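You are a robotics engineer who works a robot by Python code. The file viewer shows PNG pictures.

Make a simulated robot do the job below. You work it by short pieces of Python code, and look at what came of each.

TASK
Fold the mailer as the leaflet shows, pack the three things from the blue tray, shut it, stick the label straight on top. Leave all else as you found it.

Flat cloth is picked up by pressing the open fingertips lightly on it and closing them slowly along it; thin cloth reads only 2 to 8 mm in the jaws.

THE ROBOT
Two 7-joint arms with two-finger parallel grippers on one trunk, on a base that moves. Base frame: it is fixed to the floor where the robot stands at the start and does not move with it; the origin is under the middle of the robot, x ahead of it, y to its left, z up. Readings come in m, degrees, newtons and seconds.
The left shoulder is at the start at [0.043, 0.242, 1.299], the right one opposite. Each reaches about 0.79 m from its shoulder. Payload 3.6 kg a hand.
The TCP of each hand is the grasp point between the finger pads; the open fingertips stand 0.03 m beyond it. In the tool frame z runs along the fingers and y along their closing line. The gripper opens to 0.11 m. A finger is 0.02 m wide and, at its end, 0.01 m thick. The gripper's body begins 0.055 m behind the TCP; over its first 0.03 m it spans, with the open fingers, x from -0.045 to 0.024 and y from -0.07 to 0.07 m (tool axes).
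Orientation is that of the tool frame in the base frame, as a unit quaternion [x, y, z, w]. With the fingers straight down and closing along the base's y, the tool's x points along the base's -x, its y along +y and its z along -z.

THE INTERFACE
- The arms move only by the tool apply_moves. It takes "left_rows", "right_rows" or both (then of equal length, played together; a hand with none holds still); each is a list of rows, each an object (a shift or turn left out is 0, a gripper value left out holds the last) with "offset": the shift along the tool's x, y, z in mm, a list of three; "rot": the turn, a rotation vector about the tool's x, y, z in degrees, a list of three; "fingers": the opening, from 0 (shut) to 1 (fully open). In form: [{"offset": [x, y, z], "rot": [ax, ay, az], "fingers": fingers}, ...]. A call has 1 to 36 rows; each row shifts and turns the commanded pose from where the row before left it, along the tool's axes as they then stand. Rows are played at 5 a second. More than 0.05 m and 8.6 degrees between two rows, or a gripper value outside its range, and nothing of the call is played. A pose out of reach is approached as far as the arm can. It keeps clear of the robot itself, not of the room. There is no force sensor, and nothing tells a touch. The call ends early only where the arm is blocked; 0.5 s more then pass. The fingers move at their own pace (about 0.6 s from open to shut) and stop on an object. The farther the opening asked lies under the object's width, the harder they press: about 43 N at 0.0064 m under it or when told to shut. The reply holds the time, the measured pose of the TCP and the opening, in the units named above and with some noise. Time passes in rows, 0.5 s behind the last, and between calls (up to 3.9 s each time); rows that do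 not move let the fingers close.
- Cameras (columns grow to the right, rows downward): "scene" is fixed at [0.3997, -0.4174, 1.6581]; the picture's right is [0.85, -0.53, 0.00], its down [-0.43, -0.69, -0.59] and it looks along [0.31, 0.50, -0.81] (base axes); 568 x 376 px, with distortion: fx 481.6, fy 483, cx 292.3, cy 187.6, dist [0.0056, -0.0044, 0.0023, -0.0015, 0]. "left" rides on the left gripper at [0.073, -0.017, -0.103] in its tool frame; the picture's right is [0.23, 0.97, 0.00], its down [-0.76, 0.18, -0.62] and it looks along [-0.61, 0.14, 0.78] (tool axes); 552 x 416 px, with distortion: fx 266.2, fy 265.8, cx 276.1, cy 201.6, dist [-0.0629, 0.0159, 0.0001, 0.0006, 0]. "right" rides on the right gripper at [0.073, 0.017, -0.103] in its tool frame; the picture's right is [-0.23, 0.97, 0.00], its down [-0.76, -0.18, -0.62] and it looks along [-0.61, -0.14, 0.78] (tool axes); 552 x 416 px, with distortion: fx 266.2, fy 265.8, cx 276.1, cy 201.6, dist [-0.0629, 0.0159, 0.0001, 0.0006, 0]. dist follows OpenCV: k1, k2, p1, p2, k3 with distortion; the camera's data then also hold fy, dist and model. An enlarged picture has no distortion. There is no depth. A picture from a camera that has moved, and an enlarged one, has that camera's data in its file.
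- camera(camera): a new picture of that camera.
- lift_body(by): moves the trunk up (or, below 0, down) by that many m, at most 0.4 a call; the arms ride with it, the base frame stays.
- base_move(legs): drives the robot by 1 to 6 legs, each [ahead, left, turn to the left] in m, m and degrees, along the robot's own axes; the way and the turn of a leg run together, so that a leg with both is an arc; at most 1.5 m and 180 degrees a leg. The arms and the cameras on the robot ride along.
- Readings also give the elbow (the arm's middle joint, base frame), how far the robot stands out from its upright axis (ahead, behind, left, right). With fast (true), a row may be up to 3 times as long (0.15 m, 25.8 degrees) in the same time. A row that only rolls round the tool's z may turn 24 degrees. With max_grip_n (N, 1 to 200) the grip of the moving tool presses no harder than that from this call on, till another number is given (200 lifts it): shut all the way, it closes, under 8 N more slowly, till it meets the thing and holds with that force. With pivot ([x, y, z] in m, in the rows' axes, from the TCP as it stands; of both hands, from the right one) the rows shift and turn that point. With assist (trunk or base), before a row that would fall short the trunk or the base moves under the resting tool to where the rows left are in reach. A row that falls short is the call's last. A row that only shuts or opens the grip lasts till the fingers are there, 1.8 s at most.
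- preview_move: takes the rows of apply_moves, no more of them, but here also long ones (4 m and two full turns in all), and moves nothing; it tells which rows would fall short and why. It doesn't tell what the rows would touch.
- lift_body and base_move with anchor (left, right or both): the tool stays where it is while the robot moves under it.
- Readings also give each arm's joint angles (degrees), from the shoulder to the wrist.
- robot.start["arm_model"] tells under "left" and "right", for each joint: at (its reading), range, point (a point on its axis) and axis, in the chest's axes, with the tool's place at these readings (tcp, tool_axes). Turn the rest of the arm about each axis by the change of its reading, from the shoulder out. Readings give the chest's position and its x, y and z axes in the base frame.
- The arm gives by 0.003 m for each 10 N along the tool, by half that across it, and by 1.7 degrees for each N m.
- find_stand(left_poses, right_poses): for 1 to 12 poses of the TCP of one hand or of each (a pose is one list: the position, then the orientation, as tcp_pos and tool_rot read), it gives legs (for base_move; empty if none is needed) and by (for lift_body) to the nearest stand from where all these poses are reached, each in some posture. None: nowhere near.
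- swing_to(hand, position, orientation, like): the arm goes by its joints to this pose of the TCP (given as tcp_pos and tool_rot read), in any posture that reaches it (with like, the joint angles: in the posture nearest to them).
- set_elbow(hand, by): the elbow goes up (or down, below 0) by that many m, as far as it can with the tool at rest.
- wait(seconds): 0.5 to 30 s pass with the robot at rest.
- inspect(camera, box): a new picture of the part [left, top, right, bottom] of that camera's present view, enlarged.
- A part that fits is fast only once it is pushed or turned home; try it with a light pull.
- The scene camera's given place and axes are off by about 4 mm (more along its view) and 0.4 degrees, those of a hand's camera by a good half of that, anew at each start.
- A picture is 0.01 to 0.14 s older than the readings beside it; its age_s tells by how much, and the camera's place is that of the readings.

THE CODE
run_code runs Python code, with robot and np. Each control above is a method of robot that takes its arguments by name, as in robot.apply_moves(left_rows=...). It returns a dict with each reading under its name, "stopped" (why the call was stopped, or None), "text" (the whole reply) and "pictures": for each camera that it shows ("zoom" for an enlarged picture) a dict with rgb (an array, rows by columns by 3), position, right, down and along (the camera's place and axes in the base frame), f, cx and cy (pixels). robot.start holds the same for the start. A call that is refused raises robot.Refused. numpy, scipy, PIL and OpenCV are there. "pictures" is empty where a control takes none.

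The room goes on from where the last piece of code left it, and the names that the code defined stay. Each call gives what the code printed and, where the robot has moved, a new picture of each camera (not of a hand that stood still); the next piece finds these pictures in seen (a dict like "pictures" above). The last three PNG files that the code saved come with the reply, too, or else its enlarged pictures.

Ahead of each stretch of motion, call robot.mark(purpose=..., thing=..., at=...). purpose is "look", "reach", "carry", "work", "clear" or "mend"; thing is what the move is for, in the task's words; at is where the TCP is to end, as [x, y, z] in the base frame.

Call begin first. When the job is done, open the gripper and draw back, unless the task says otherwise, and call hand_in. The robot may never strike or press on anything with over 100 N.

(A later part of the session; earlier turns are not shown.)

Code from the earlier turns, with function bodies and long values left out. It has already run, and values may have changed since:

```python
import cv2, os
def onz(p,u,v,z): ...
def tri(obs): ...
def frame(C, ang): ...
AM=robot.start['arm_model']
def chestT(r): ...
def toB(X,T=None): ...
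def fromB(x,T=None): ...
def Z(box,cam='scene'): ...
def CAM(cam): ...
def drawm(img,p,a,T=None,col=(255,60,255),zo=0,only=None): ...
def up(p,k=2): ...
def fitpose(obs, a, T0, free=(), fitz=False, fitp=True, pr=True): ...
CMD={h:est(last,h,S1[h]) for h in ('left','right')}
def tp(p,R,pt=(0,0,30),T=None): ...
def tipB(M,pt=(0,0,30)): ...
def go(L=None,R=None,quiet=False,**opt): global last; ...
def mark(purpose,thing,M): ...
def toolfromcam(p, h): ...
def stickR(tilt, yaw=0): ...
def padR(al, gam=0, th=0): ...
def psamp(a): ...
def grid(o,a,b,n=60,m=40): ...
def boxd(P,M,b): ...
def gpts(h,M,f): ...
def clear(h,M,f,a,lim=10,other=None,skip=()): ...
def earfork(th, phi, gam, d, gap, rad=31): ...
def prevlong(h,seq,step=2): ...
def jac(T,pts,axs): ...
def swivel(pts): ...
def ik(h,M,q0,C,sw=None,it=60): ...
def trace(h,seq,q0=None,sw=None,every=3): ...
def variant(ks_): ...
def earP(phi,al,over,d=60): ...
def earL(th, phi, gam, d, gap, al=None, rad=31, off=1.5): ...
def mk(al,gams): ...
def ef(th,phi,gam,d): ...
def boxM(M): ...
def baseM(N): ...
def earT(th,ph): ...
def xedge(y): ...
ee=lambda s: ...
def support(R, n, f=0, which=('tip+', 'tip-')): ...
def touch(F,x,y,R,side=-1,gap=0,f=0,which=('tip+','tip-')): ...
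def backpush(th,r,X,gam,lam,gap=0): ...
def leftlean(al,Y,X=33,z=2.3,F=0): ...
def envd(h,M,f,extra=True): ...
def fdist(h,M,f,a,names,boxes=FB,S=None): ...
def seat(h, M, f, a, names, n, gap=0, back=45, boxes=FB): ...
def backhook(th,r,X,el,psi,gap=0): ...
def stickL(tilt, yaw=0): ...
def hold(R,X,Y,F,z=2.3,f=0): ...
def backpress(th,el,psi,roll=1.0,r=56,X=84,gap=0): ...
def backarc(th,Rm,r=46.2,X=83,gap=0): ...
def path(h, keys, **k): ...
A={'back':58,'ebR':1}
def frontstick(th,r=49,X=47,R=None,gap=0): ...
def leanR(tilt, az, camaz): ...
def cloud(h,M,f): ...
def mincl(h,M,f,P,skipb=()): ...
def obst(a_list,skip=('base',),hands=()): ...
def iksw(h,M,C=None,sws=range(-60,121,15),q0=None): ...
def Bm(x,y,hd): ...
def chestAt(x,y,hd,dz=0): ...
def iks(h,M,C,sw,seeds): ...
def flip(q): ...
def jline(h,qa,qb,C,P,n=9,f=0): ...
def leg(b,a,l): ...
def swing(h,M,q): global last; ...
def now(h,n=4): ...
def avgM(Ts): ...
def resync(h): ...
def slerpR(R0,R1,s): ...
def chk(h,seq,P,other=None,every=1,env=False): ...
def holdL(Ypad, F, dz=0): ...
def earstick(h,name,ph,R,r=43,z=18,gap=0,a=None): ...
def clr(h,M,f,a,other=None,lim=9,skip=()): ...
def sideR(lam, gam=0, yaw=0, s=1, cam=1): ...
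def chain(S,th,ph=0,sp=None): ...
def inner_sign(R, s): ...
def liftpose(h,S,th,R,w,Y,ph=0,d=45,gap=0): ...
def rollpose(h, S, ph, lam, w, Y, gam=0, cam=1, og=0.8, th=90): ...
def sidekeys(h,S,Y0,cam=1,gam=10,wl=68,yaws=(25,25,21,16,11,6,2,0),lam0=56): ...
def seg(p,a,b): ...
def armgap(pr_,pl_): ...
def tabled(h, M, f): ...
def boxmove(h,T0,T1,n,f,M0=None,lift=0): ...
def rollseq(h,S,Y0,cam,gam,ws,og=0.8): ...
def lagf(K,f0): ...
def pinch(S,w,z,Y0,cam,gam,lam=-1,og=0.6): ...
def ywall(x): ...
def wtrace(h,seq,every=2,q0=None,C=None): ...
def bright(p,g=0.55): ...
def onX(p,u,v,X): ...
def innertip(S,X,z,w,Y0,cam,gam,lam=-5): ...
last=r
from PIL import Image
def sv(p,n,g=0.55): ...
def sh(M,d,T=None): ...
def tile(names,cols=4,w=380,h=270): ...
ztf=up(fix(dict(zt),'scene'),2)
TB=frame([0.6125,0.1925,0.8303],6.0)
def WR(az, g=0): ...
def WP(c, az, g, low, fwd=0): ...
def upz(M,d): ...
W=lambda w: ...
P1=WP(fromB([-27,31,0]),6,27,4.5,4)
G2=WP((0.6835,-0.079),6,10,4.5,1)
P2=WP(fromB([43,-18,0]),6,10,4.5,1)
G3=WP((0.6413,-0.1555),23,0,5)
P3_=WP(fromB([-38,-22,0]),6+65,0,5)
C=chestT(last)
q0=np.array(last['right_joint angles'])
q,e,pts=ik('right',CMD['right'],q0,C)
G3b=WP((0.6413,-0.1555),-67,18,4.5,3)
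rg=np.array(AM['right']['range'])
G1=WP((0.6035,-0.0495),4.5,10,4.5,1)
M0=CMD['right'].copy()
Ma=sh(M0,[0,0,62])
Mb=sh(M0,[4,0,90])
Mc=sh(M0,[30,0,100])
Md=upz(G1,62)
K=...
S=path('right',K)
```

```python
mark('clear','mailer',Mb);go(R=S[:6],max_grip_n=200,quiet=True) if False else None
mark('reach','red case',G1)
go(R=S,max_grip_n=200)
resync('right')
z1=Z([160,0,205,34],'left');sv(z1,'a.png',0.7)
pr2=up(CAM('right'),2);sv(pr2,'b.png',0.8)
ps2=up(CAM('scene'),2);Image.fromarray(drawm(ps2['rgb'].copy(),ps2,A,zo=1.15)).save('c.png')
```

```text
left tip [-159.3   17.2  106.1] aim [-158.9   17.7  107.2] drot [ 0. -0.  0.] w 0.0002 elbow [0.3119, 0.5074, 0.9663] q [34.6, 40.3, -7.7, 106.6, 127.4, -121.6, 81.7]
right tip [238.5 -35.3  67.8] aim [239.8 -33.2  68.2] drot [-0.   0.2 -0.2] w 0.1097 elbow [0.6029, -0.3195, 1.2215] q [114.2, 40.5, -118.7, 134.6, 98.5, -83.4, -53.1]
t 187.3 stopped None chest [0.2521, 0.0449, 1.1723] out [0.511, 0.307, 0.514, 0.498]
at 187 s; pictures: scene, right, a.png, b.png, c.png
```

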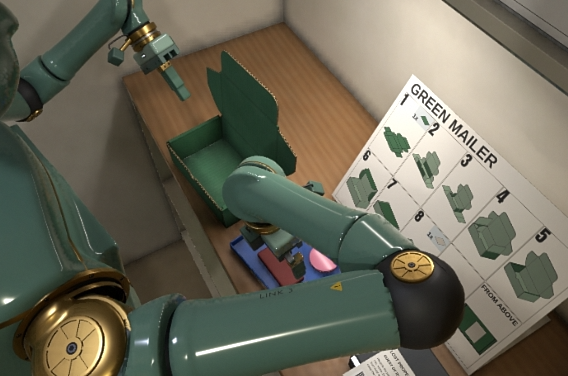

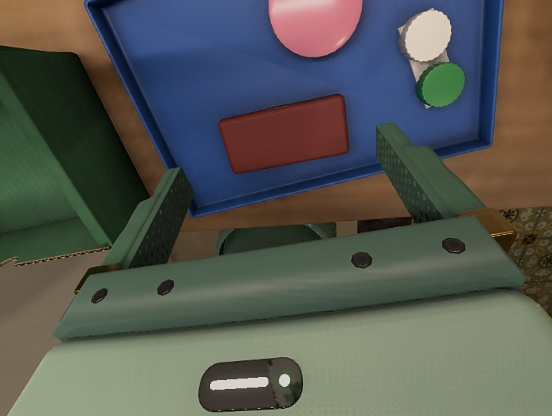

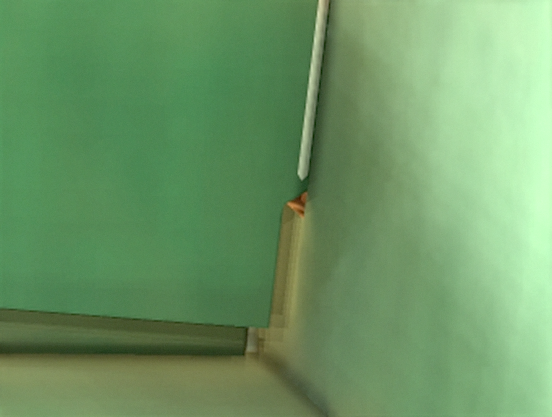

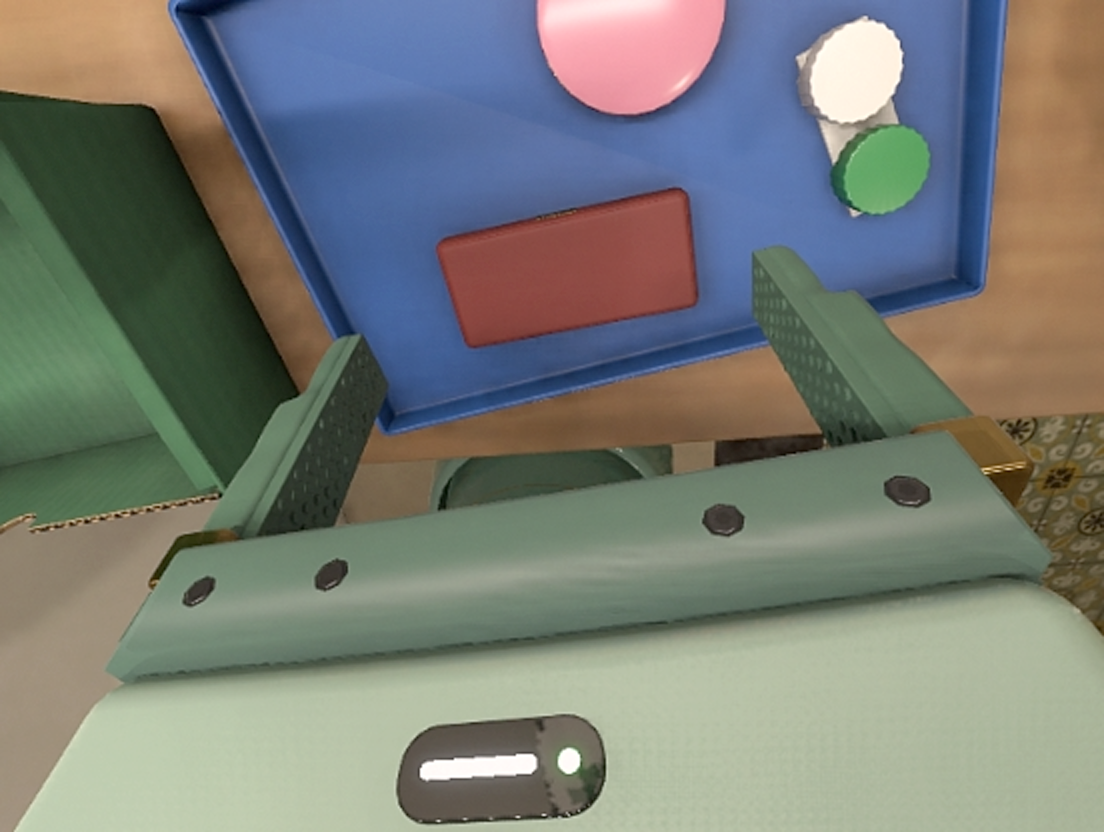

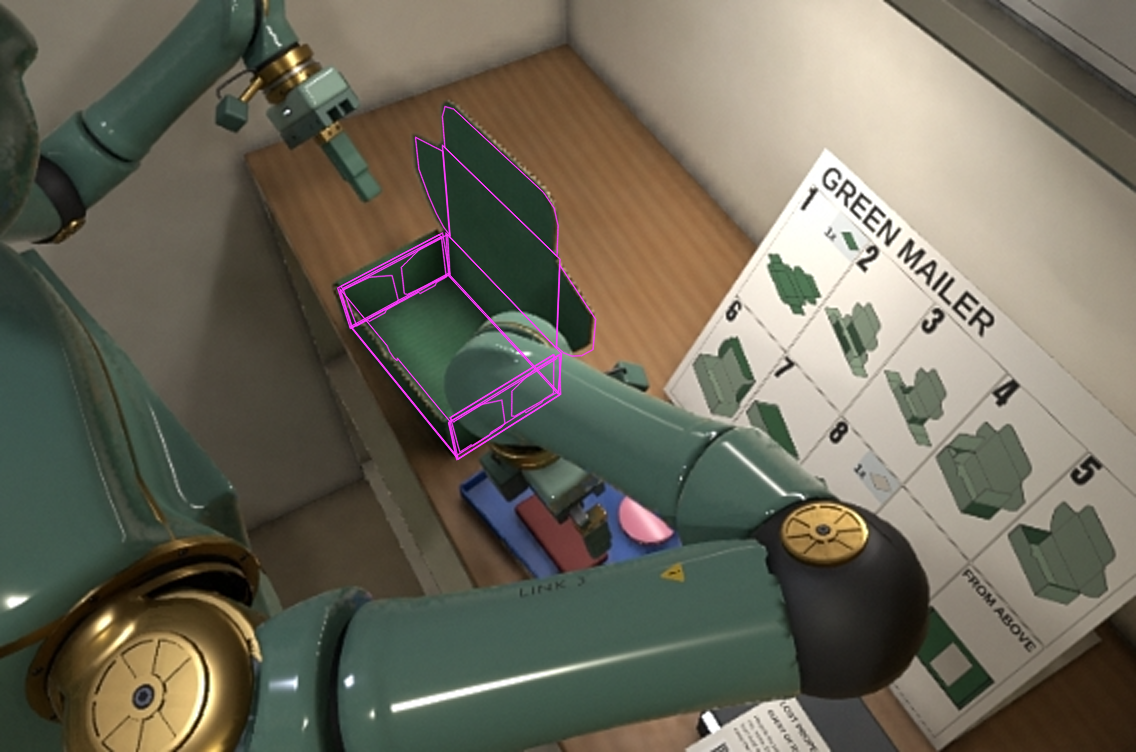

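```python
z1=Z([174,0,196,30],'left');sv(z1,'a.png',0.7)
z3=Z([160,0,200,30],'left')
Image.fromarray(cv2.resize(bright(z3,0.7)[140:320,240:440],None,fx=4,fy=4,interpolation=cv2.INTER_CUBIC)).save('b.png')
zc=Z([110,0,200,45],'left');sv(zc,'c.png',0.7)
```

```text
at 187 s; pictures: a.png, b.png, c.png
```

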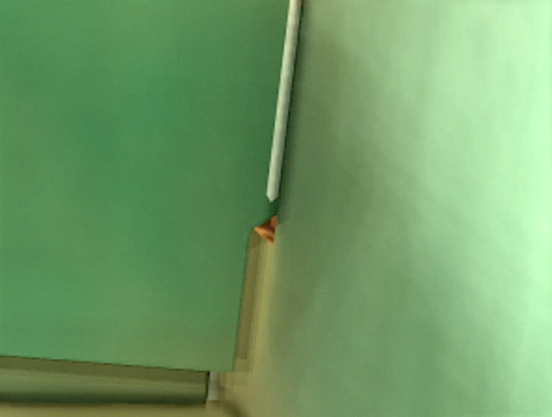

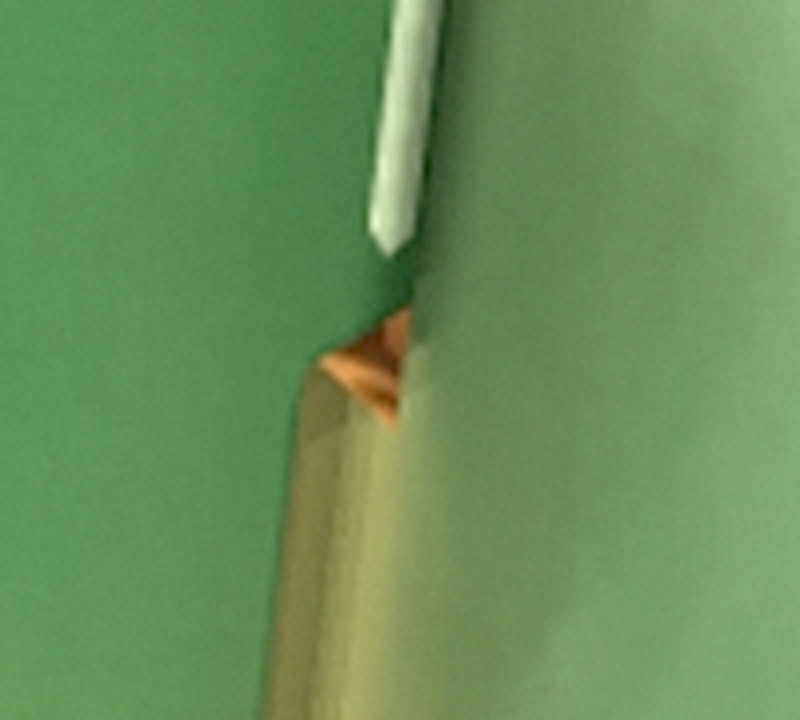

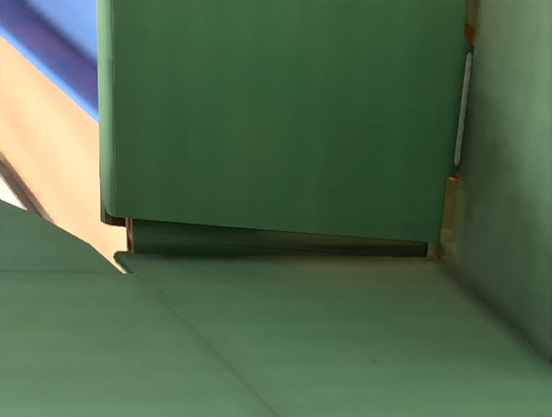

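```python
za=Z([0,30,170,290],'right');sv(za,'a.png',0.6)
Image.fromarray(drawm(bright(za,0.6).copy(),za,A,zo=1.15)).save('b.png')
z0=TB[2,3]
for nm,(u,v),z in (('foot_back',(153,107),1.5),('foot_mid',(299,395),1.5),('front_top_R',(219,494),66.6),('notchR',(36,528),66.6)):
    print(nm,toB(onz(pr2,u,v,z0+z/1000)).round(1))
print(toB(pr2['position']))
```

```text
foot_back [106.5  59.6   1.5]
foot_mid [104.9 -64.4   1.5]
front_top_R [101.3 -70.5  66.6]
notchR [ 11.9 -69.6  66.6]
[256.9878  15.1606 212.7531]
at 187 s; pictures: a.png, b.png
```

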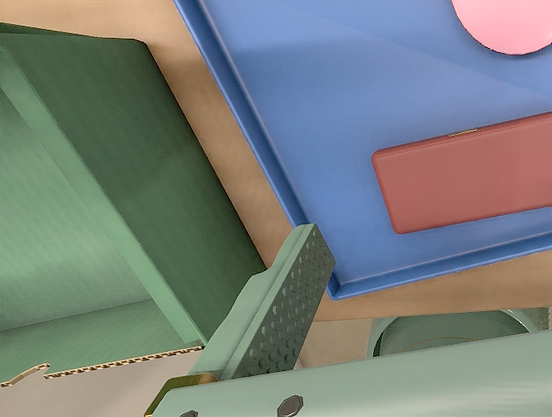

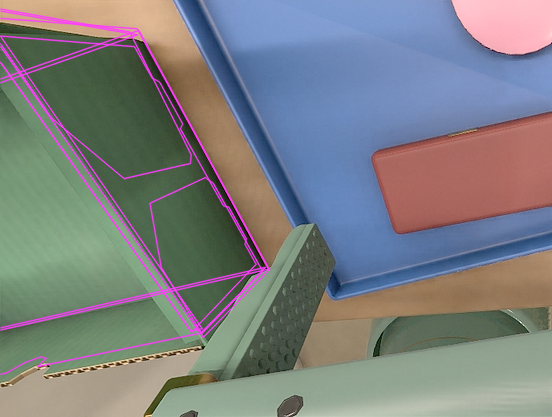

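```python
pl2=up(CAM('left'),2)
Image.fromarray(drawm(bright(pl2,0.6).copy(),pl2,A,zo=1.15)).save('a.png')
zs=Z([155,40,310,240]);sv(zs,'b.png',0.6)
for nm,pts,z in (('spine outer',[(2,48),(204,340)],69.0),('spine inner',[(2,84),(190,342)],70.2),('foot',[(146,44),(266,268)],1.5)):
    print(nm,[toB(onz(za,u,v,z0+z/1000)).round(1) for u,v in pts])
```

```text
spine outer [array([107.4,  55.7,  69. ]), array([106.8, -66.3,  69. ])]
spine inner [array([100.2,  46.7,  70.2]), array([100.8, -65.2,  70.2])]
foot [array([106.9,  58.3,   1.5]), array([105.5, -63.6,   1.5])]
at 187 s; pictures: a.png, b.png
```

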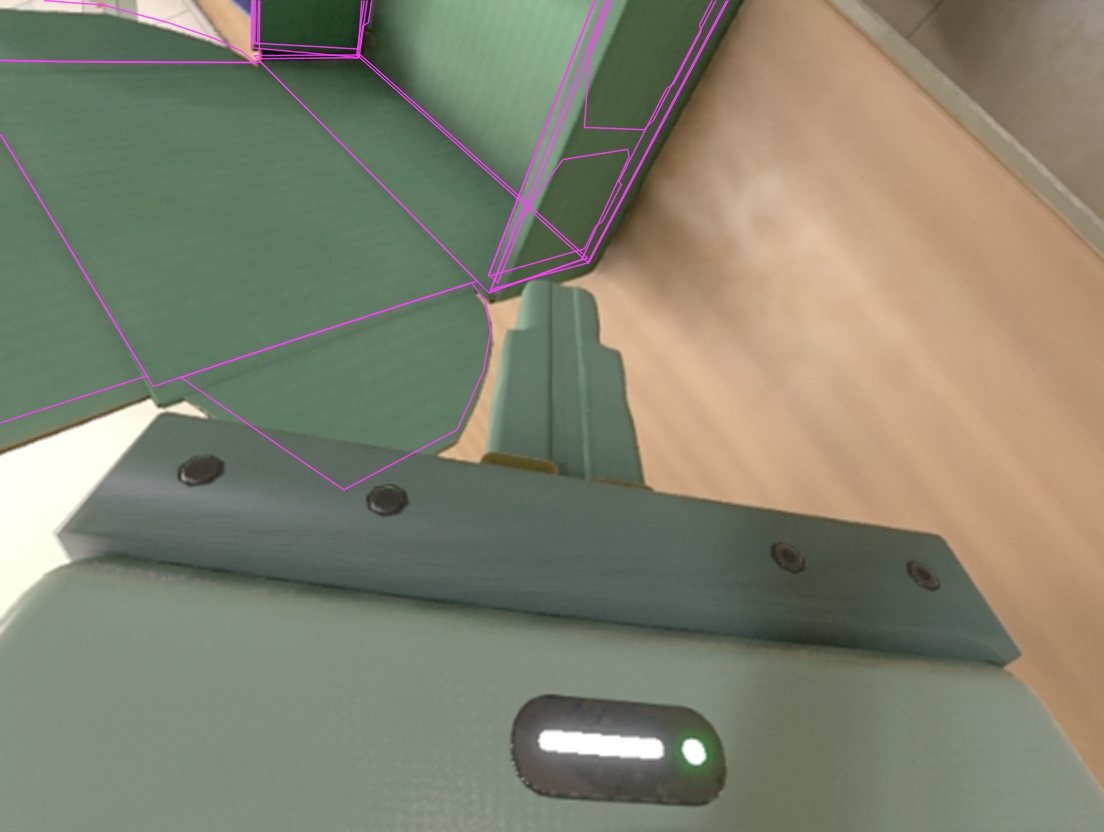

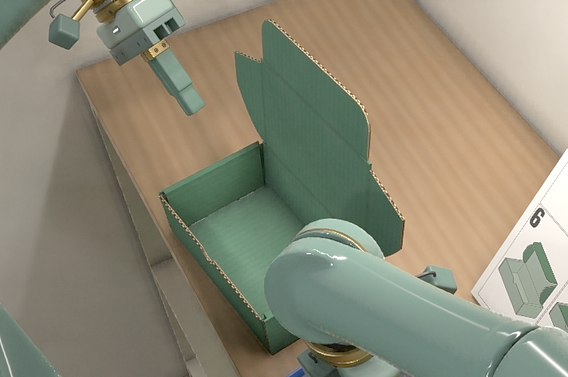

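```python
obs=[(pl2,597,272,'oL',0,64,-1.15),(pl2,492,302,'oL',-68,64,-0.5),(pl2,160,406,'lid',-97,124.5,0),
     (za,145,42,'oR',0,64,-1.0),(za,201,349,'front',105,-65.5,0),(za,46,378,'front',10,-65.5,0),
     (zs,160,194,'front',-105,-65.5,0),(zs,266,320,'front',105,-65.5,0),(zs,236,51,'dL',-57,97,0),(zs,405,220,'dR',57,97,0)]
T1,a1=fitpose(obs,A,TB,free=['back','lid','front'])
for nm,pts,z in (('spine outer',[(2,48),(204,340)],69.0),('spine inner',[(2,84),(190,342)],70.2),('foot',[(146,44),(266,268)],1.5)):
    print(nm,[toB(onz(za,u,v,z0+z/1000),T1).round(1) for u,v in pts])
# red case and the others from the right camera
for h in (12,14,16):
    c=np.array([onz(pr2,u,v,z0+h/1000) for u,v in [(436,239),(466,350),(699,303),(686,185)]]);print(h,c.mean(0).round(4),np.linalg.norm(c[0]-c[1]).round(4),np.linalg.norm(c[1]-c[2]).round(4),np.degrees(np.arctan2(*(c[0]-c[3]+c[1]-c[2])[[1,0]])).round(1))
print('red',tri([(pr2,571,269),(ztf,444,370)]))
print('white',tri([(pr2,856,70),(ztf,690,494)]),'green',tri([(pr2,886,169),(ztf,643,562)]))
for h in (12,16,20):
    P_=np.array([onz(pr2,u,v,z0+h/1000)[:2] for u,v in [(537,10),(545,62),(580,101),(635,115),(690,90),(718,50),(726,8)]])
    Aa=np.c_[2*P_,np.ones(len(P_))];s=np.linalg.lstsq(Aa,(P_**2).sum(1),rcond=None)[0];print('tin',h,s[:2].round(4),2*np.sqrt(s[2]+s[0]**2+s[1]**2).round(4))
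```

```text
d [-1.5   3.46 -0.47  0.  ] C [0.611  0.196  0.8303] ang 5.53 {'back': np.float64(88.0), 'lid': np.float64(-4.9), 'front': np.float64(86.9)} res [-0.8 -2.4  2.1 -3.3  0.3 -1.  -2.7 -2.7 -0.5 -2.2 -3.7 -1.4 -0.3  1.8
 -4.8  1.1  1.6 -0.3 -0.1  2.1]
spine outer [array([110.5,  57.7,  69. ]), array([110.9, -64.2,  69. ])]
spine inner [array([103.4,  48.7,  70.2]), array([105. , -63.2,  70.2])]
foot [array([110. ,  60.4,   1.5]), array([109.6, -61.6,   1.5])]
12 [ 0.6015 -0.0513  0.8423] 0.0458 0.0951 94.1
14 [ 0.602  -0.0514  0.8443] 0.0453 0.0941 94.1
16 [ 0.6025 -0.0515  0.8463] 0.0448 0.0932 94.1
red (array([ 0.6033, -0.0521,  0.8467]), [0.0006887150090379749, 0.0006887150090379433])
white (array([ 0.6559, -0.1494,  0.8494]), [0.0005149977715277459, 0.0005149977715279195]) green (array([ 0.6249, -0.1625,  0.8488]), [0.00045118271030285235, 0.00045118271030289837])
tin 12 [ 0.6809 -0.0818] 0.0592
tin 16 [ 0.6804 -0.0814] 0.0582
tin 20 [ 0.6799 -0.081 ] 0.057
at 187 s; pictures: none, as the robot has not moved
```

```python
R_=WR(6,10)
def pw(z): return tp([158,-15,z+1.7],R_)
K=[(tp([200,-25,84],R_),1,2),(pw(79),1,2),(pw(71),1,1),(pw(66),1,1),(pw(62),1,1),(pw(59),1,1)]
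S=path('right',K);chk('right',S,obst([A]),env=True)
mark('work','mailer: press the right wall home',S[-1][0])
go(R=S)
z3=Z([160,0,200,30],'left');sv(z3,'a.png',0.7)
Image.fromarray(cv2.resize(bright(z3,0.7)[140:320,240:440],None,fx=4,fy=4,interpolation=cv2.INTER_CUBIC)).save('b.png')
zb=Z([110,120,250,260],'right');sv(zb,'c.png',0.6)
```

```text
right 0:48.1tip-/z77/e52 1:30.9tip-/z82/e57 2:13.3tip-/z81/e56 3:10.9tip-/z79/e53 4:2.9tip-/z71/e45 5:-1.5tip-/z66/e40 6:-1.5tip-/z62/e36 7:-1.5tip-/z59/e33
left tip [-159.    15.7  106.1] aim [-158.9   17.7  107.2] drot [0.  0.1 0. ] w 0.0002 elbow [0.3122, 0.5048, 0.9662] q [34.5, 40.3, -7.7, 106.5, 127.3, -121.7, 81.6]
right tip [157.  -13.2  68.3] aim [158.  -15.   60.7] drot [0.2 2.  0.1] w 0.1096 elbow [0.6241, -0.2444, 1.2183] q [111.3, 25.8, -113.9, 122.4, 101.7, -81.4, -52.9]
t 189.2 stopped None chest [0.2503, 0.0436, 1.1729] out [0.51, 0.307, 0.514, 0.422]
at 189 s; pictures: scene, right, a.png, b.png, c.png
```

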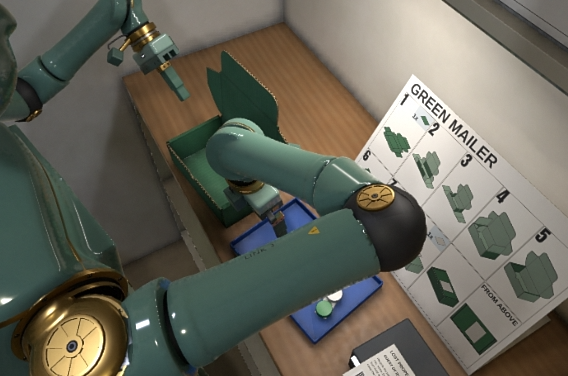

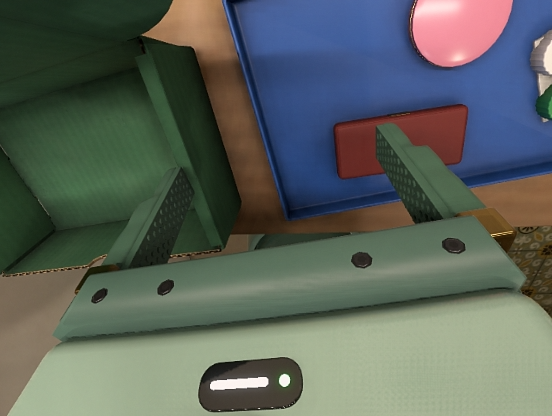

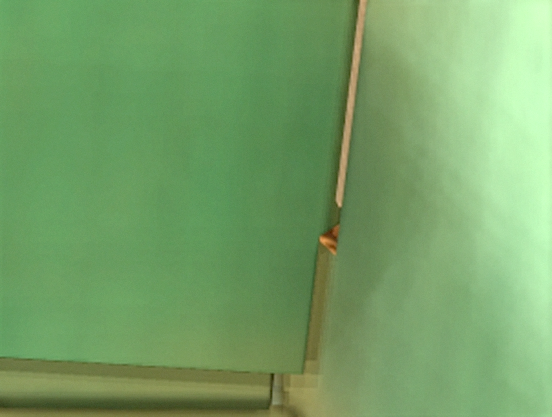

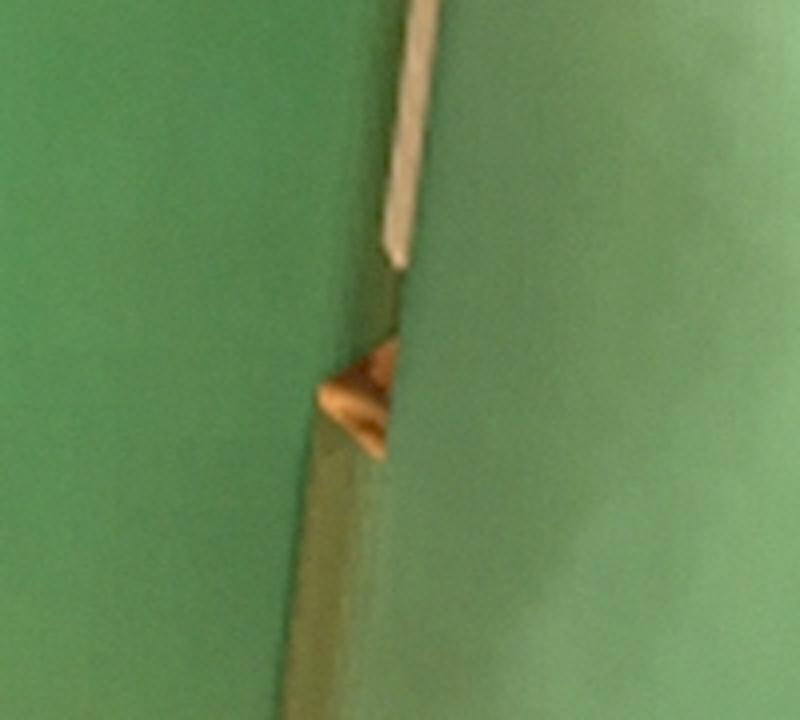

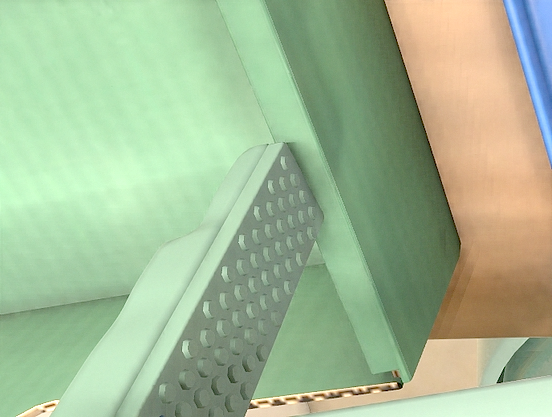

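```python
G1=WP((0.6028,-0.0515),4.2,10,5.5,1)
K=[(pw(68),1,1),(pw(80),1,1),(tp([200,-26,80],R_),1,2),(upz(G1,32),1,2)]
S=path('right',K);chk('right',S,obst([A]),env=True)
mark('reach','red case',G1)
go(R=S);resync('right')
z3=Z([160,0,200,30],'left')
Image.fromarray(cv2.resize(bright(z3,0.7)[140:320,240:440],None,fx=4,fy=4,interpolation=cv2.INTER_CUBIC)).save('a.png')
pr3=up(CAM('right'),2);sv(pr3,'b.png',0.8)
```

```text
right 0:-0.1tip-/z68/e42 1:11.9tip-/z80/e54 2:11.5tip-/z80/e54 3:29.3tip-/z78/e53 4:48.2tip-/z65/e39 5:63.7fin-/z38/e12
left tip [-159.5   18.4  107.5] aim [-158.9   17.7  107.2] drot [ 0. -0.  0.] w 0.0002 elbow [0.311, 0.5058, 0.9648] q [34.6, 40.3, -7.7, 106.6, 127.4, -121.6, 81.7]
right tip [243.7 -30.8  36.7] aim [241.7 -34.2  39.2] drot [-0.2 -0.3 -0.1] w 0.1097 elbow [0.6014, -0.3179, 1.2014] q [109.3, 40.2, -120.4, 132.4, 92.7, -82.3, -53.2]
t 191.0 stopped None chest [0.2534, 0.0444, 1.1732] out [0.511, 0.307, 0.515, 0.497]
at 191 s; pictures: scene, right, a.png, b.png
```

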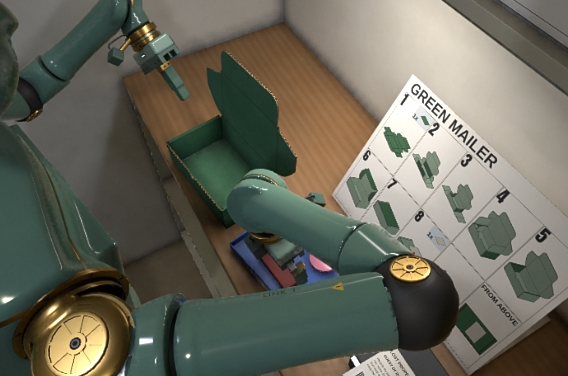

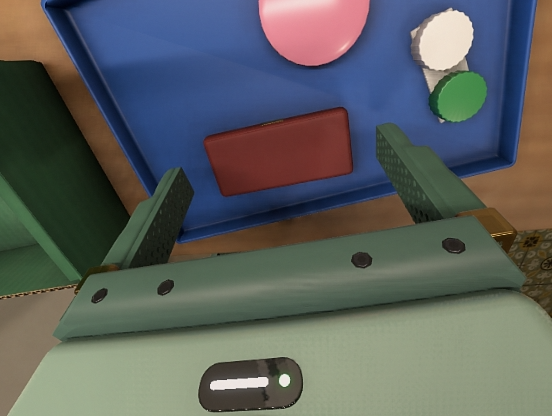

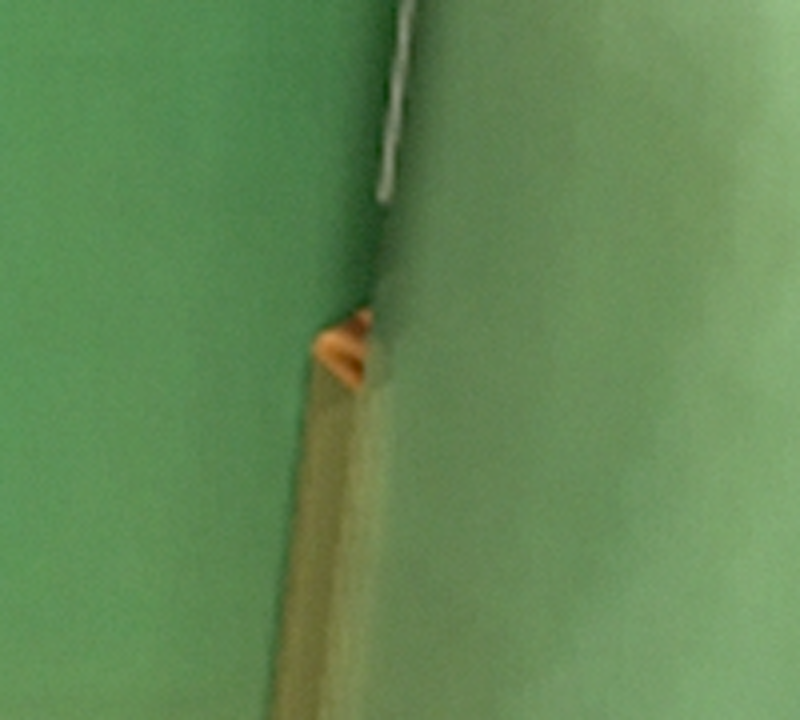

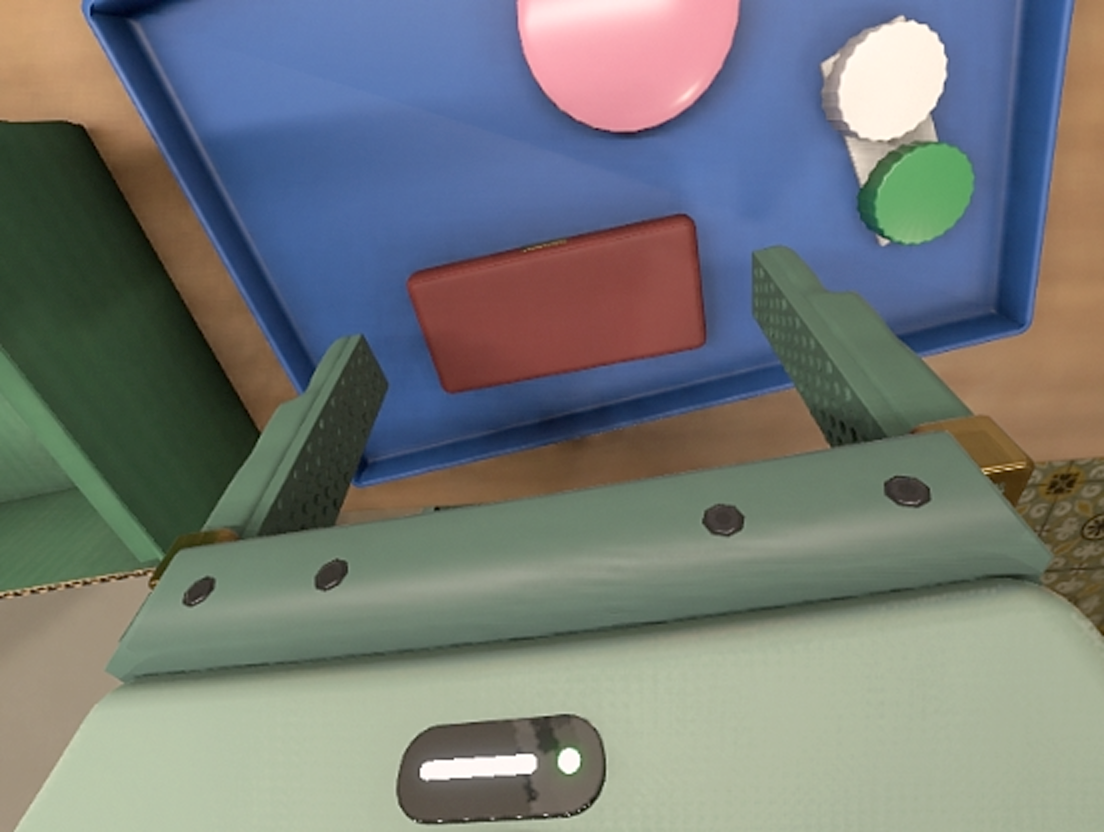

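```python
print('foot',[toB(onz(pr3,u,v,z0+0.0015)).round(1) for u,v in [(84,126),(255,433)]],'front top',toB(onz(pr3,148,573,z0+0.0666)).round(1))
c=np.array([onz(pr3,u,v,z0+0.0145) for u,v in [(405,273),(445,395),(708,344),(692,211)]]);print(c.mean(0).round(4),np.linalg.norm(c[1]-c[2]).round(4),np.degrees(np.arctan2(*(c[0]-c[3]+c[1]-c[2])[[1,0]])).round(1))
print('plate corner',tri([(pr3,882,245),(ztf,601,581)]),tri([(pr3,821,66),(pr2,797,57)]))
TB=frame([0.6093,0.1942,0.8303],5.7)
G1=WP(c.mean(0),4.2,10,5.5,1);P1=WP(fromB([-27,-26,0]),5.7,10,5.5,1)
S=path('right',[(upz(G1,8),1,1),(G1,1,1),(G1,1,1),(G1,W(84),1)])
mark('reach','red case',G1);r=go(R=S,max_grip_n=20)
print(r['right_width'])
if 0.086<r['right_width']<0.098:
    K=[(upz(G1,12),W(84),1),(sh(upz(G1,42),[-6,0,0]),W(84),1),(sh(upz(G1,68),[-24,0,0]),W(84),1),(sh(upz(G1,82),[-56,0,0]),W(84),1),(sh(upz(P1,84),[22,0,0]),W(84),5),(upz(P1,76),W(84),1)]
    S=path('right',K);mark('carry','red case',P1);go(R=S);resync('right')
    pr4=up(CAM('right'),2);Image.fromarray(drawm(bright(pr4,0.7).copy(),pr4,A,zo=1.15)).save('a.png')
```

```text
foot [array([108.4,  58.9,   1.5]), array([105.1, -59.5,   1.5])] front top [ 96.3 -70.8  66.6]
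[ 0.603  -0.0517  0.8448] 0.093 94.0
plate corner (array([ 0.6092, -0.157 ,  0.8387]), [0.0007724643233918213, 0.0007724643233917616]) (array([ 0.6618, -0.1384,  0.8278]), [0.00021428301026706325, 0.00021428301026702224])
left tip [-157.5   20.6  107.5] aim [-157.    19.9  107.2] drot [ 0. -0.  0.] w 0.0002 elbow [0.311, 0.5058, 0.9648] q [34.6, 40.3, -7.7, 106.6, 127.4, -121.6, 81.7]
right tip [243.6 -27.7   8.5] aim [244.1 -29.7   7.2] drot [ 0.1  0.1 -0.1] w 0.0942 elbow [0.6081, -0.3122, 1.1805] q [104.5, 39.3, -121.5, 130.6, 86.4, -80.9, -51.9]
t 193.4 stopped None chest [0.2534, 0.0443, 1.1732] out [0.511, 0.307, 0.514, 0.494]
0.0942
left tip [-157.8   20.1  107.1] aim [-157.    19.9  107.2] drot [0.  0.  0.1] w 0.0002 elbow [0.3136, 0.506, 0.9647] q [34.7, 40.5, -7.7, 106.7, 127.6, -121.6, 81.9]
right tip [-28.5 -25.4  86.5] aim [-27.  -25.   83.2] drot [ 0.3 -0.2 -0.2] w 0.0942 elbow [0.593, -0.0572, 1.2262] q [111.4, -9.5, -107.8, 90.5, 117.5, -86.9, -49.6]
t 196.0 stopped None chest [0.2529, 0.0443, 1.1715] out [0.511, 0.307, 0.515, 0.303]
at 196 s; pictures: scene, right, a.png
```

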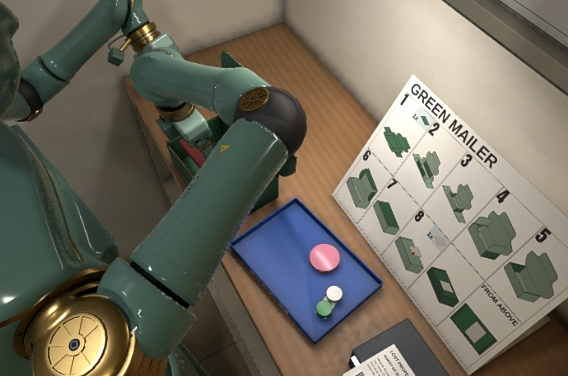

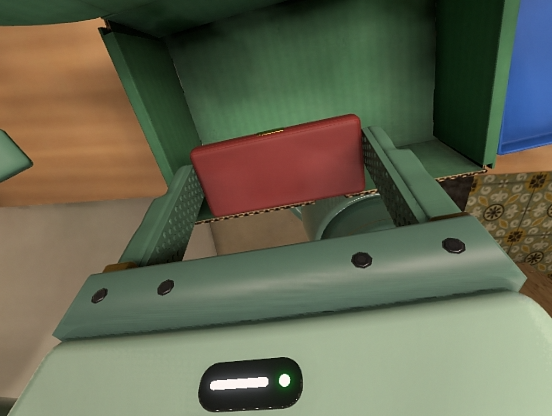

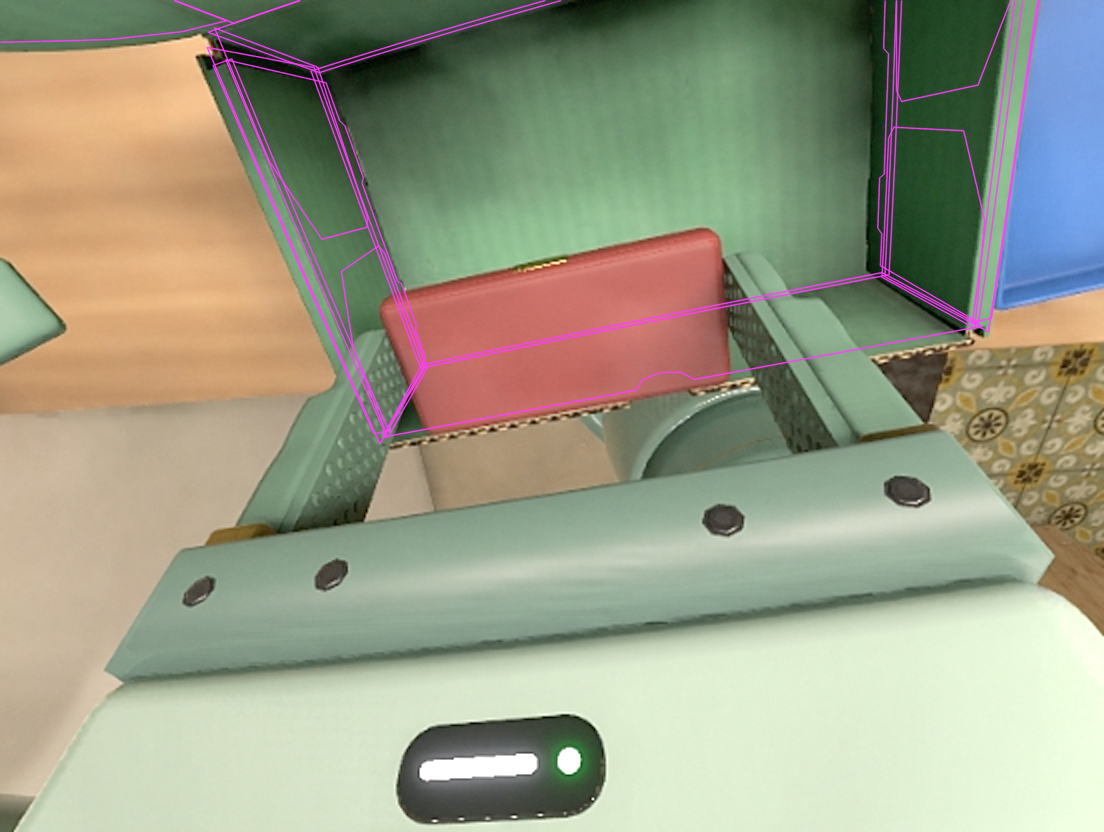

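```python
obs=[(pr4,197,57,'oL',-68,65,-1.0),(pr4,990,336,'oR',68,-65,-1.0),(pr4,868,275,'base',99.5,-62.85,1.15),(pr4,972,341,'front',105,-65.5,0),(pr4,692,393,'front',10,-65.5,0),(pr4,629,406,'front',-10,-65.5,0),(pr4,404,288,'base',-99.5,-20.5,1.15),(pr4,365,183,'base',-99.5,20.5,1.15)]
T1,a1=fitpose(obs,A,TB,free=['front'])
TB=T1;A['front']=float(a1['front'])
P1=WP(fromB([-27,-26,0]),5.7,10,5.2,1)
G2=WP((0.6812,-0.081),6,24,5.0,4)
def withR(M,R,p): return tp(p,R)
K1=[(upz(P1,45),W(84),1),(upz(P1,14),W(84),1),(upz(P1,3),W(84),1),(P1,W(84),1),(P1,W(101),1)]
S1=path('right',K1)
K2=[(upz(P1,14),W(101),1),(upz(P1,48),W(101),1),(sh(upz(P1,78),[5,0,0]),W(101),1),(tp([15,-25,92],WR(6,12)),W(80),1),(tp([150,-15,90],WR(6,21)),W(80),4),(tp([225,20,78],WR(6,24)),W(80),2),(upz(G2,36),W(80),2)]
S2=path('right',K2,start=P1)
P=obst([A],hands=[('left',CMD['left'],0)])
chk('right',S1+S2,P,env=True);wtrace('right',S1+S2+[(G2,W(80))],every=4)
```

```text
d [-1.47  1.91  0.3   0.  ] C [0.6078 0.1961 0.8303] ang 6.0 {'front': np.float64(86.7)} res [-0.9  0.5  0.3 -0.6 -0.9  1.2  0.6 -0.  -0.6  0.4  1.5 -0.5 -1.  -2.7
  1.   1.8]
right 0:19.5fin-/z50/e130 1:17.4fin-/z19/e124 2:17.4fin-/z8/e122 3:17.2car-/z5/e122 4:8.9fin-/z5/e113 5:8.9fin-/z19/e116 6:13.9tip-/z53/e122 7:24.2tip-/z83/e129 8:29.9cam/z88/e128 9:32.5cam/z90/e110 10:22.7tip+/z89/e89 11:24.0tip+/z89/e70 12:31.0tip-/z88/e64 13:18.3tip-/z86/e61 14:25.3tip-/z84/e58 15:46.1tip-/z80/e54 16:56.7tip-/z74/e48 17:61.1fin-/z66/e40 18:68.9rail/z55/e29 19:78.2rail/z41/e15
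0 [ 107.  -10. -110.   89.  113.  -84.  -50.] wall w/e/g [612. 331. 607.] elb [ 0.6  -0.05  1.2 ]  
4 [ 102.  -12. -114.   87.  107.  -81.  -50.] wall w/e/g [612. 337. 601.] elb [ 0.6  -0.04  1.17]  
8 [ 113.   -6. -108.   96.  116.  -86.  -48.] wall w/e/g [592. 310. 587.] elb [ 0.6  -0.07  1.23]  
12 [ 118.   13. -115.  124.  101.  -84.  -38.] wall w/e/g [465. 206. 462.] elb [ 0.62 -0.17  1.26]  
16 [ 118.   34. -123.  133.   85.  -83.  -45.] wall w/e/g [360.  90. 358.] elb [ 0.61 -0.29  1.24]  
20 [ 108.   45. -128.  127.   69.  -75.  -57.] wall w/e/g [305.  39. 303.] elb [ 0.59 -0.34  1.19]
at 196 s; pictures: none, as the robot has not moved
```

```python
mark('carry','red case',P1);r=go(R=S1)
if not r['stopped'] and r['right_width']>0.098:
    mark('reach','pink tin',G2);go(R=S2);resync('right')
    pr5=up(CAM('right'),2);sv(pr5,'a.png',0.8)
    pl2=up(CAM('left'),2);sv(pl2,'b.png',0.6)
```

```text
left tip [-155.4   22.2  107. ] aim [-154.8   22.   107.2] drot [0.  0.  0.1] w 0.0002 elbow [0.3136, 0.506, 0.9647] q [34.7, 40.4, -7.7, 106.7, 127.5, -121.6, 81.9]
right tip [-22.  -25.5   5.1] aim [-27.  -25.    6.9] drot [-0.1  0.1 -0.2] w 0.1012 elbow [0.5989, -0.0458, 1.1682] q [101.2, -10.6, -113.7, 87.8, 105.9, -81.1, -49.6]
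t 197.4 stopped None chest [0.2528, 0.0441, 1.1715] out [0.511, 0.307, 0.515, 0.304]
left tip [-155.8   21.9  107.6] aim [-154.8   22.   107.2] drot [ 0.  0. -0.] w 0.0002 elbow [0.3133, 0.5046, 0.969] q [34.5, 40.2, -7.7, 106.5, 127.3, -121.7, 81.6]
right tip [283.1  46.5  44.3] aim [283.3  48.   45.1] drot [-0.4  0.1  0.1] w 0.0797 elbow [0.5848, -0.3472, 1.2074] q [112.5, 46.0, -126.4, 129.5, 75.3, -76.8, -58.8]
t 201.3 stopped None chest [0.2517, 0.045, 1.1745] out [0.511, 0.307, 0.514, 0.524]
at 201 s; pictures: scene, right, a.png, b.png
```

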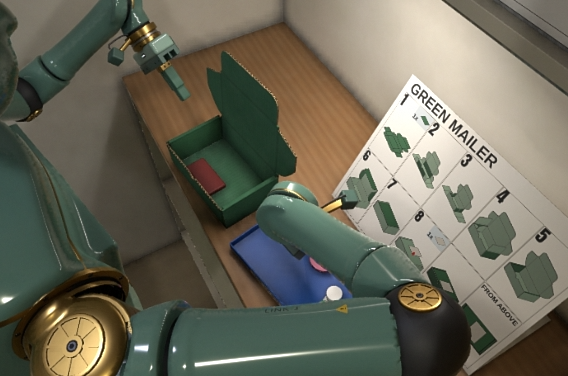

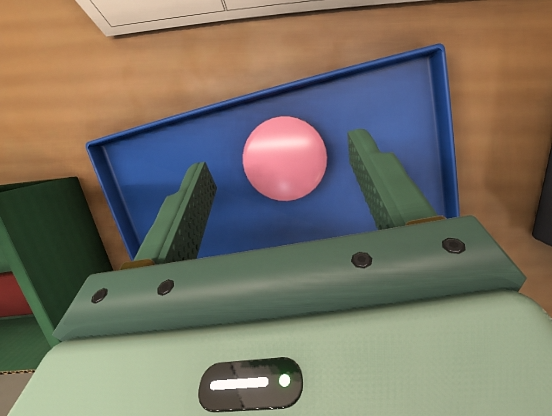

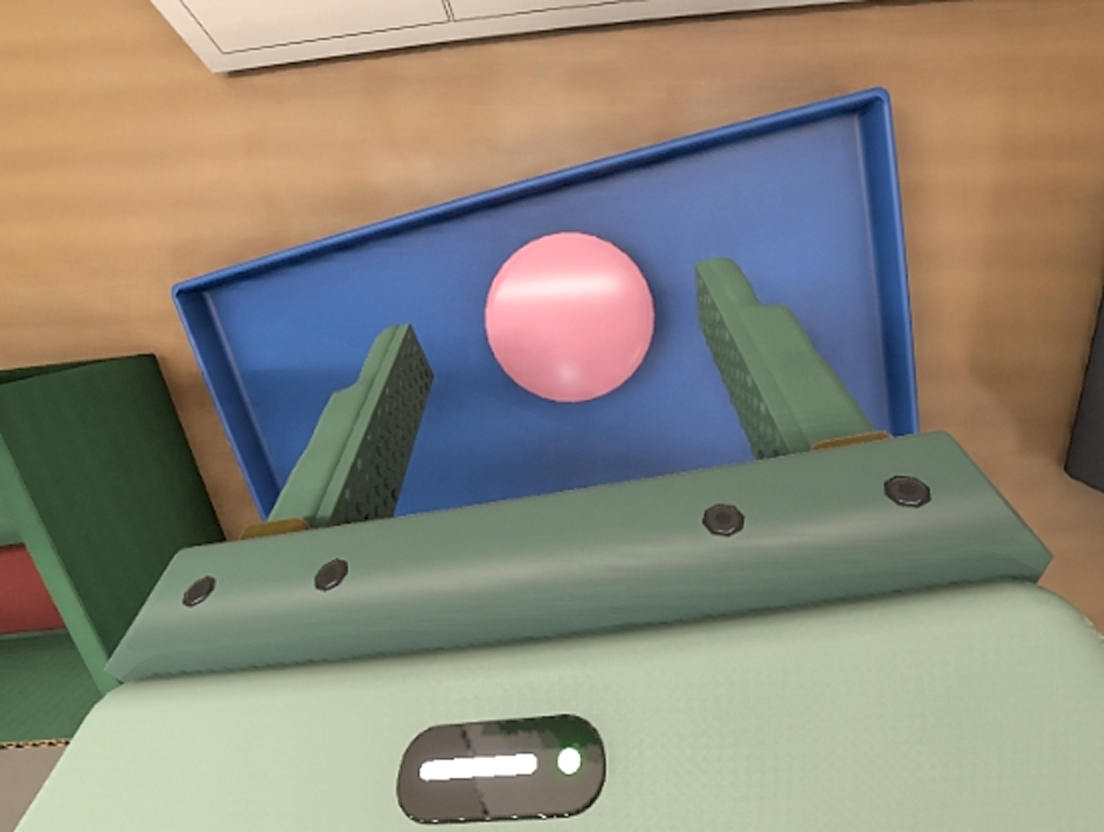

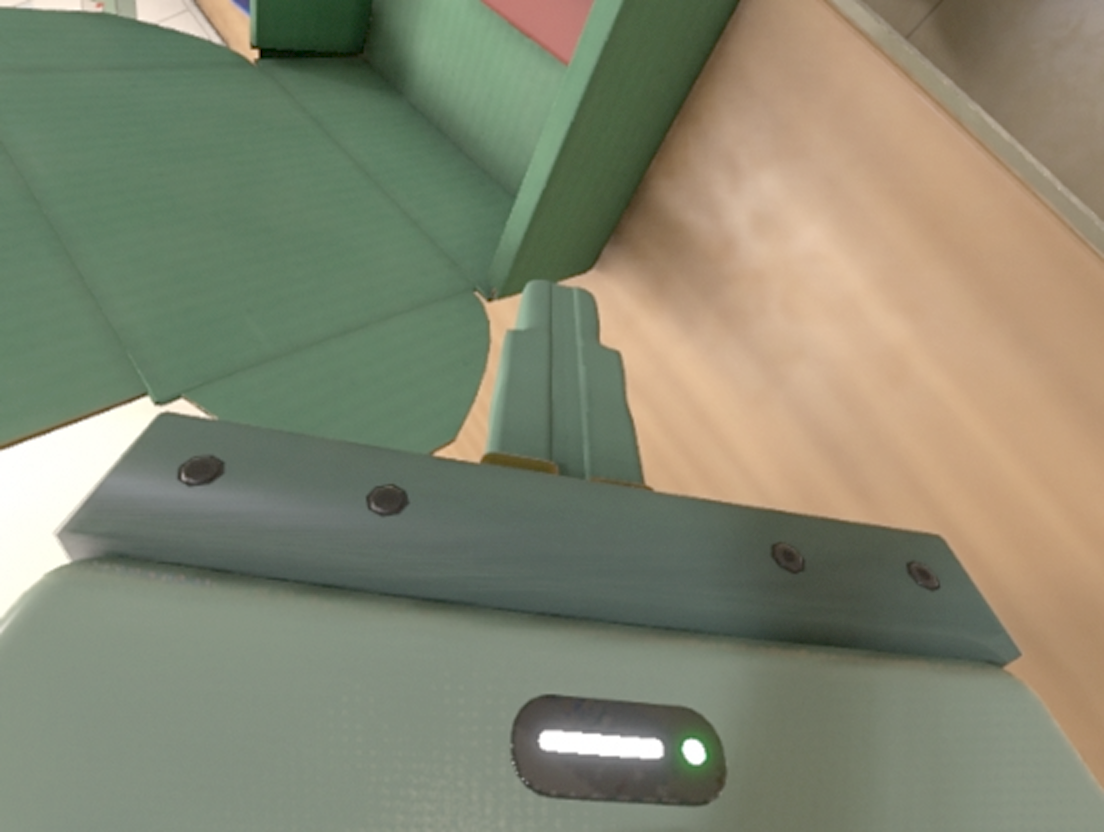

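```python
P_=np.array([onz(pr5,u,v,z0+0.012)[:2] for u,v in [(485,317),(510,257),(570,232),(630,257),(655,317),(630,377),(570,402),(510,377)]])
s=np.linalg.lstsq(np.c_[2*P_,np.ones(len(P_))],(P_**2).sum(1),rcond=None)[0];print('tin',s[:2].round(4),2*np.sqrt(s[2]+s[0]**2+s[1]**2).round(4))
zs=Z([170,120,260,220]);sv(zs,'b.png',0.6)
G2=WP(s[:2],6,27,5.0,3);P2=WP(fromB([45,24,0]),6,27,5.0,3)
S0=path('right',[(upz(G2,10),W(80),1),(G2,W(80),1),(G2,W(80),1),(G2,W(48),1)])
R27=WR(6,27)
K=[(upz(G2,12),W(48),1),(sh(upz(G2,42),[-8,-3,0]),W(48),1),(sh(upz(G2,68),[-30,-10,0]),W(48),1),(tp([205,22,90],R27),W(48),2),(tp([70,20,92],R27),W(48),4),(tp([45,24,84],R27),W(48),1)]
S1=path('right',K,start=G2,f0=W(48))
P=obst([A],hands=[('left',CMD['left'],0)])
chk('right',[(M,W(58)) for M,_ in S1]+[(upz(P2,40),W(58)),(P2,W(65))],P,env=True);wtrace('right',S0+S1+[(P2,W(58))],every=4)
```

```text
tin [ 0.6803 -0.0814] 0.0584
right 0:82.6rail/z17/e-3 1:77.0rail/z47/e22 2:67.6rail/z73/e47 3:57.1fin-/z82/e56 4:46.7tip-/z85/e60 5:32.7tip-/z86/e61 6:18.9tip-/z87/e62 7:30.1tip+/z87/e66 8:19.4tip+/z87/e77 9:20.9tip+/z79/e88 10:12.5fin+/z45/e70 11:6.3rail/z5/e58
0 [ 108.   45. -128.  130.   66.  -78.  -53.] wall w/e/g [303.  37. 302.] elb [ 0.59 -0.34  1.19]  
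4 [ 108.   45. -128.  130.   66.  -78.  -53.] wall w/e/g [303.  36. 302.] elb [ 0.59 -0.34  1.19]  
8 [ 117.   30. -121.  133.   85.  -86.  -40.] wall w/e/g [379. 112. 378.] elb [ 0.61 -0.27  1.24]  
12 [ 115.    5. -114.  113.   96.  -88.  -36.] wall w/e/g [513. 251. 512.] elb [ 0.62 -0.13  1.24]  
14 [ 103.   -1. -120.  102.   85.  -85.  -36.] wall w/e/g [539. 285. 538.] elb [ 0.62 -0.09  1.18]
at 201 s; pictures: b.png
```

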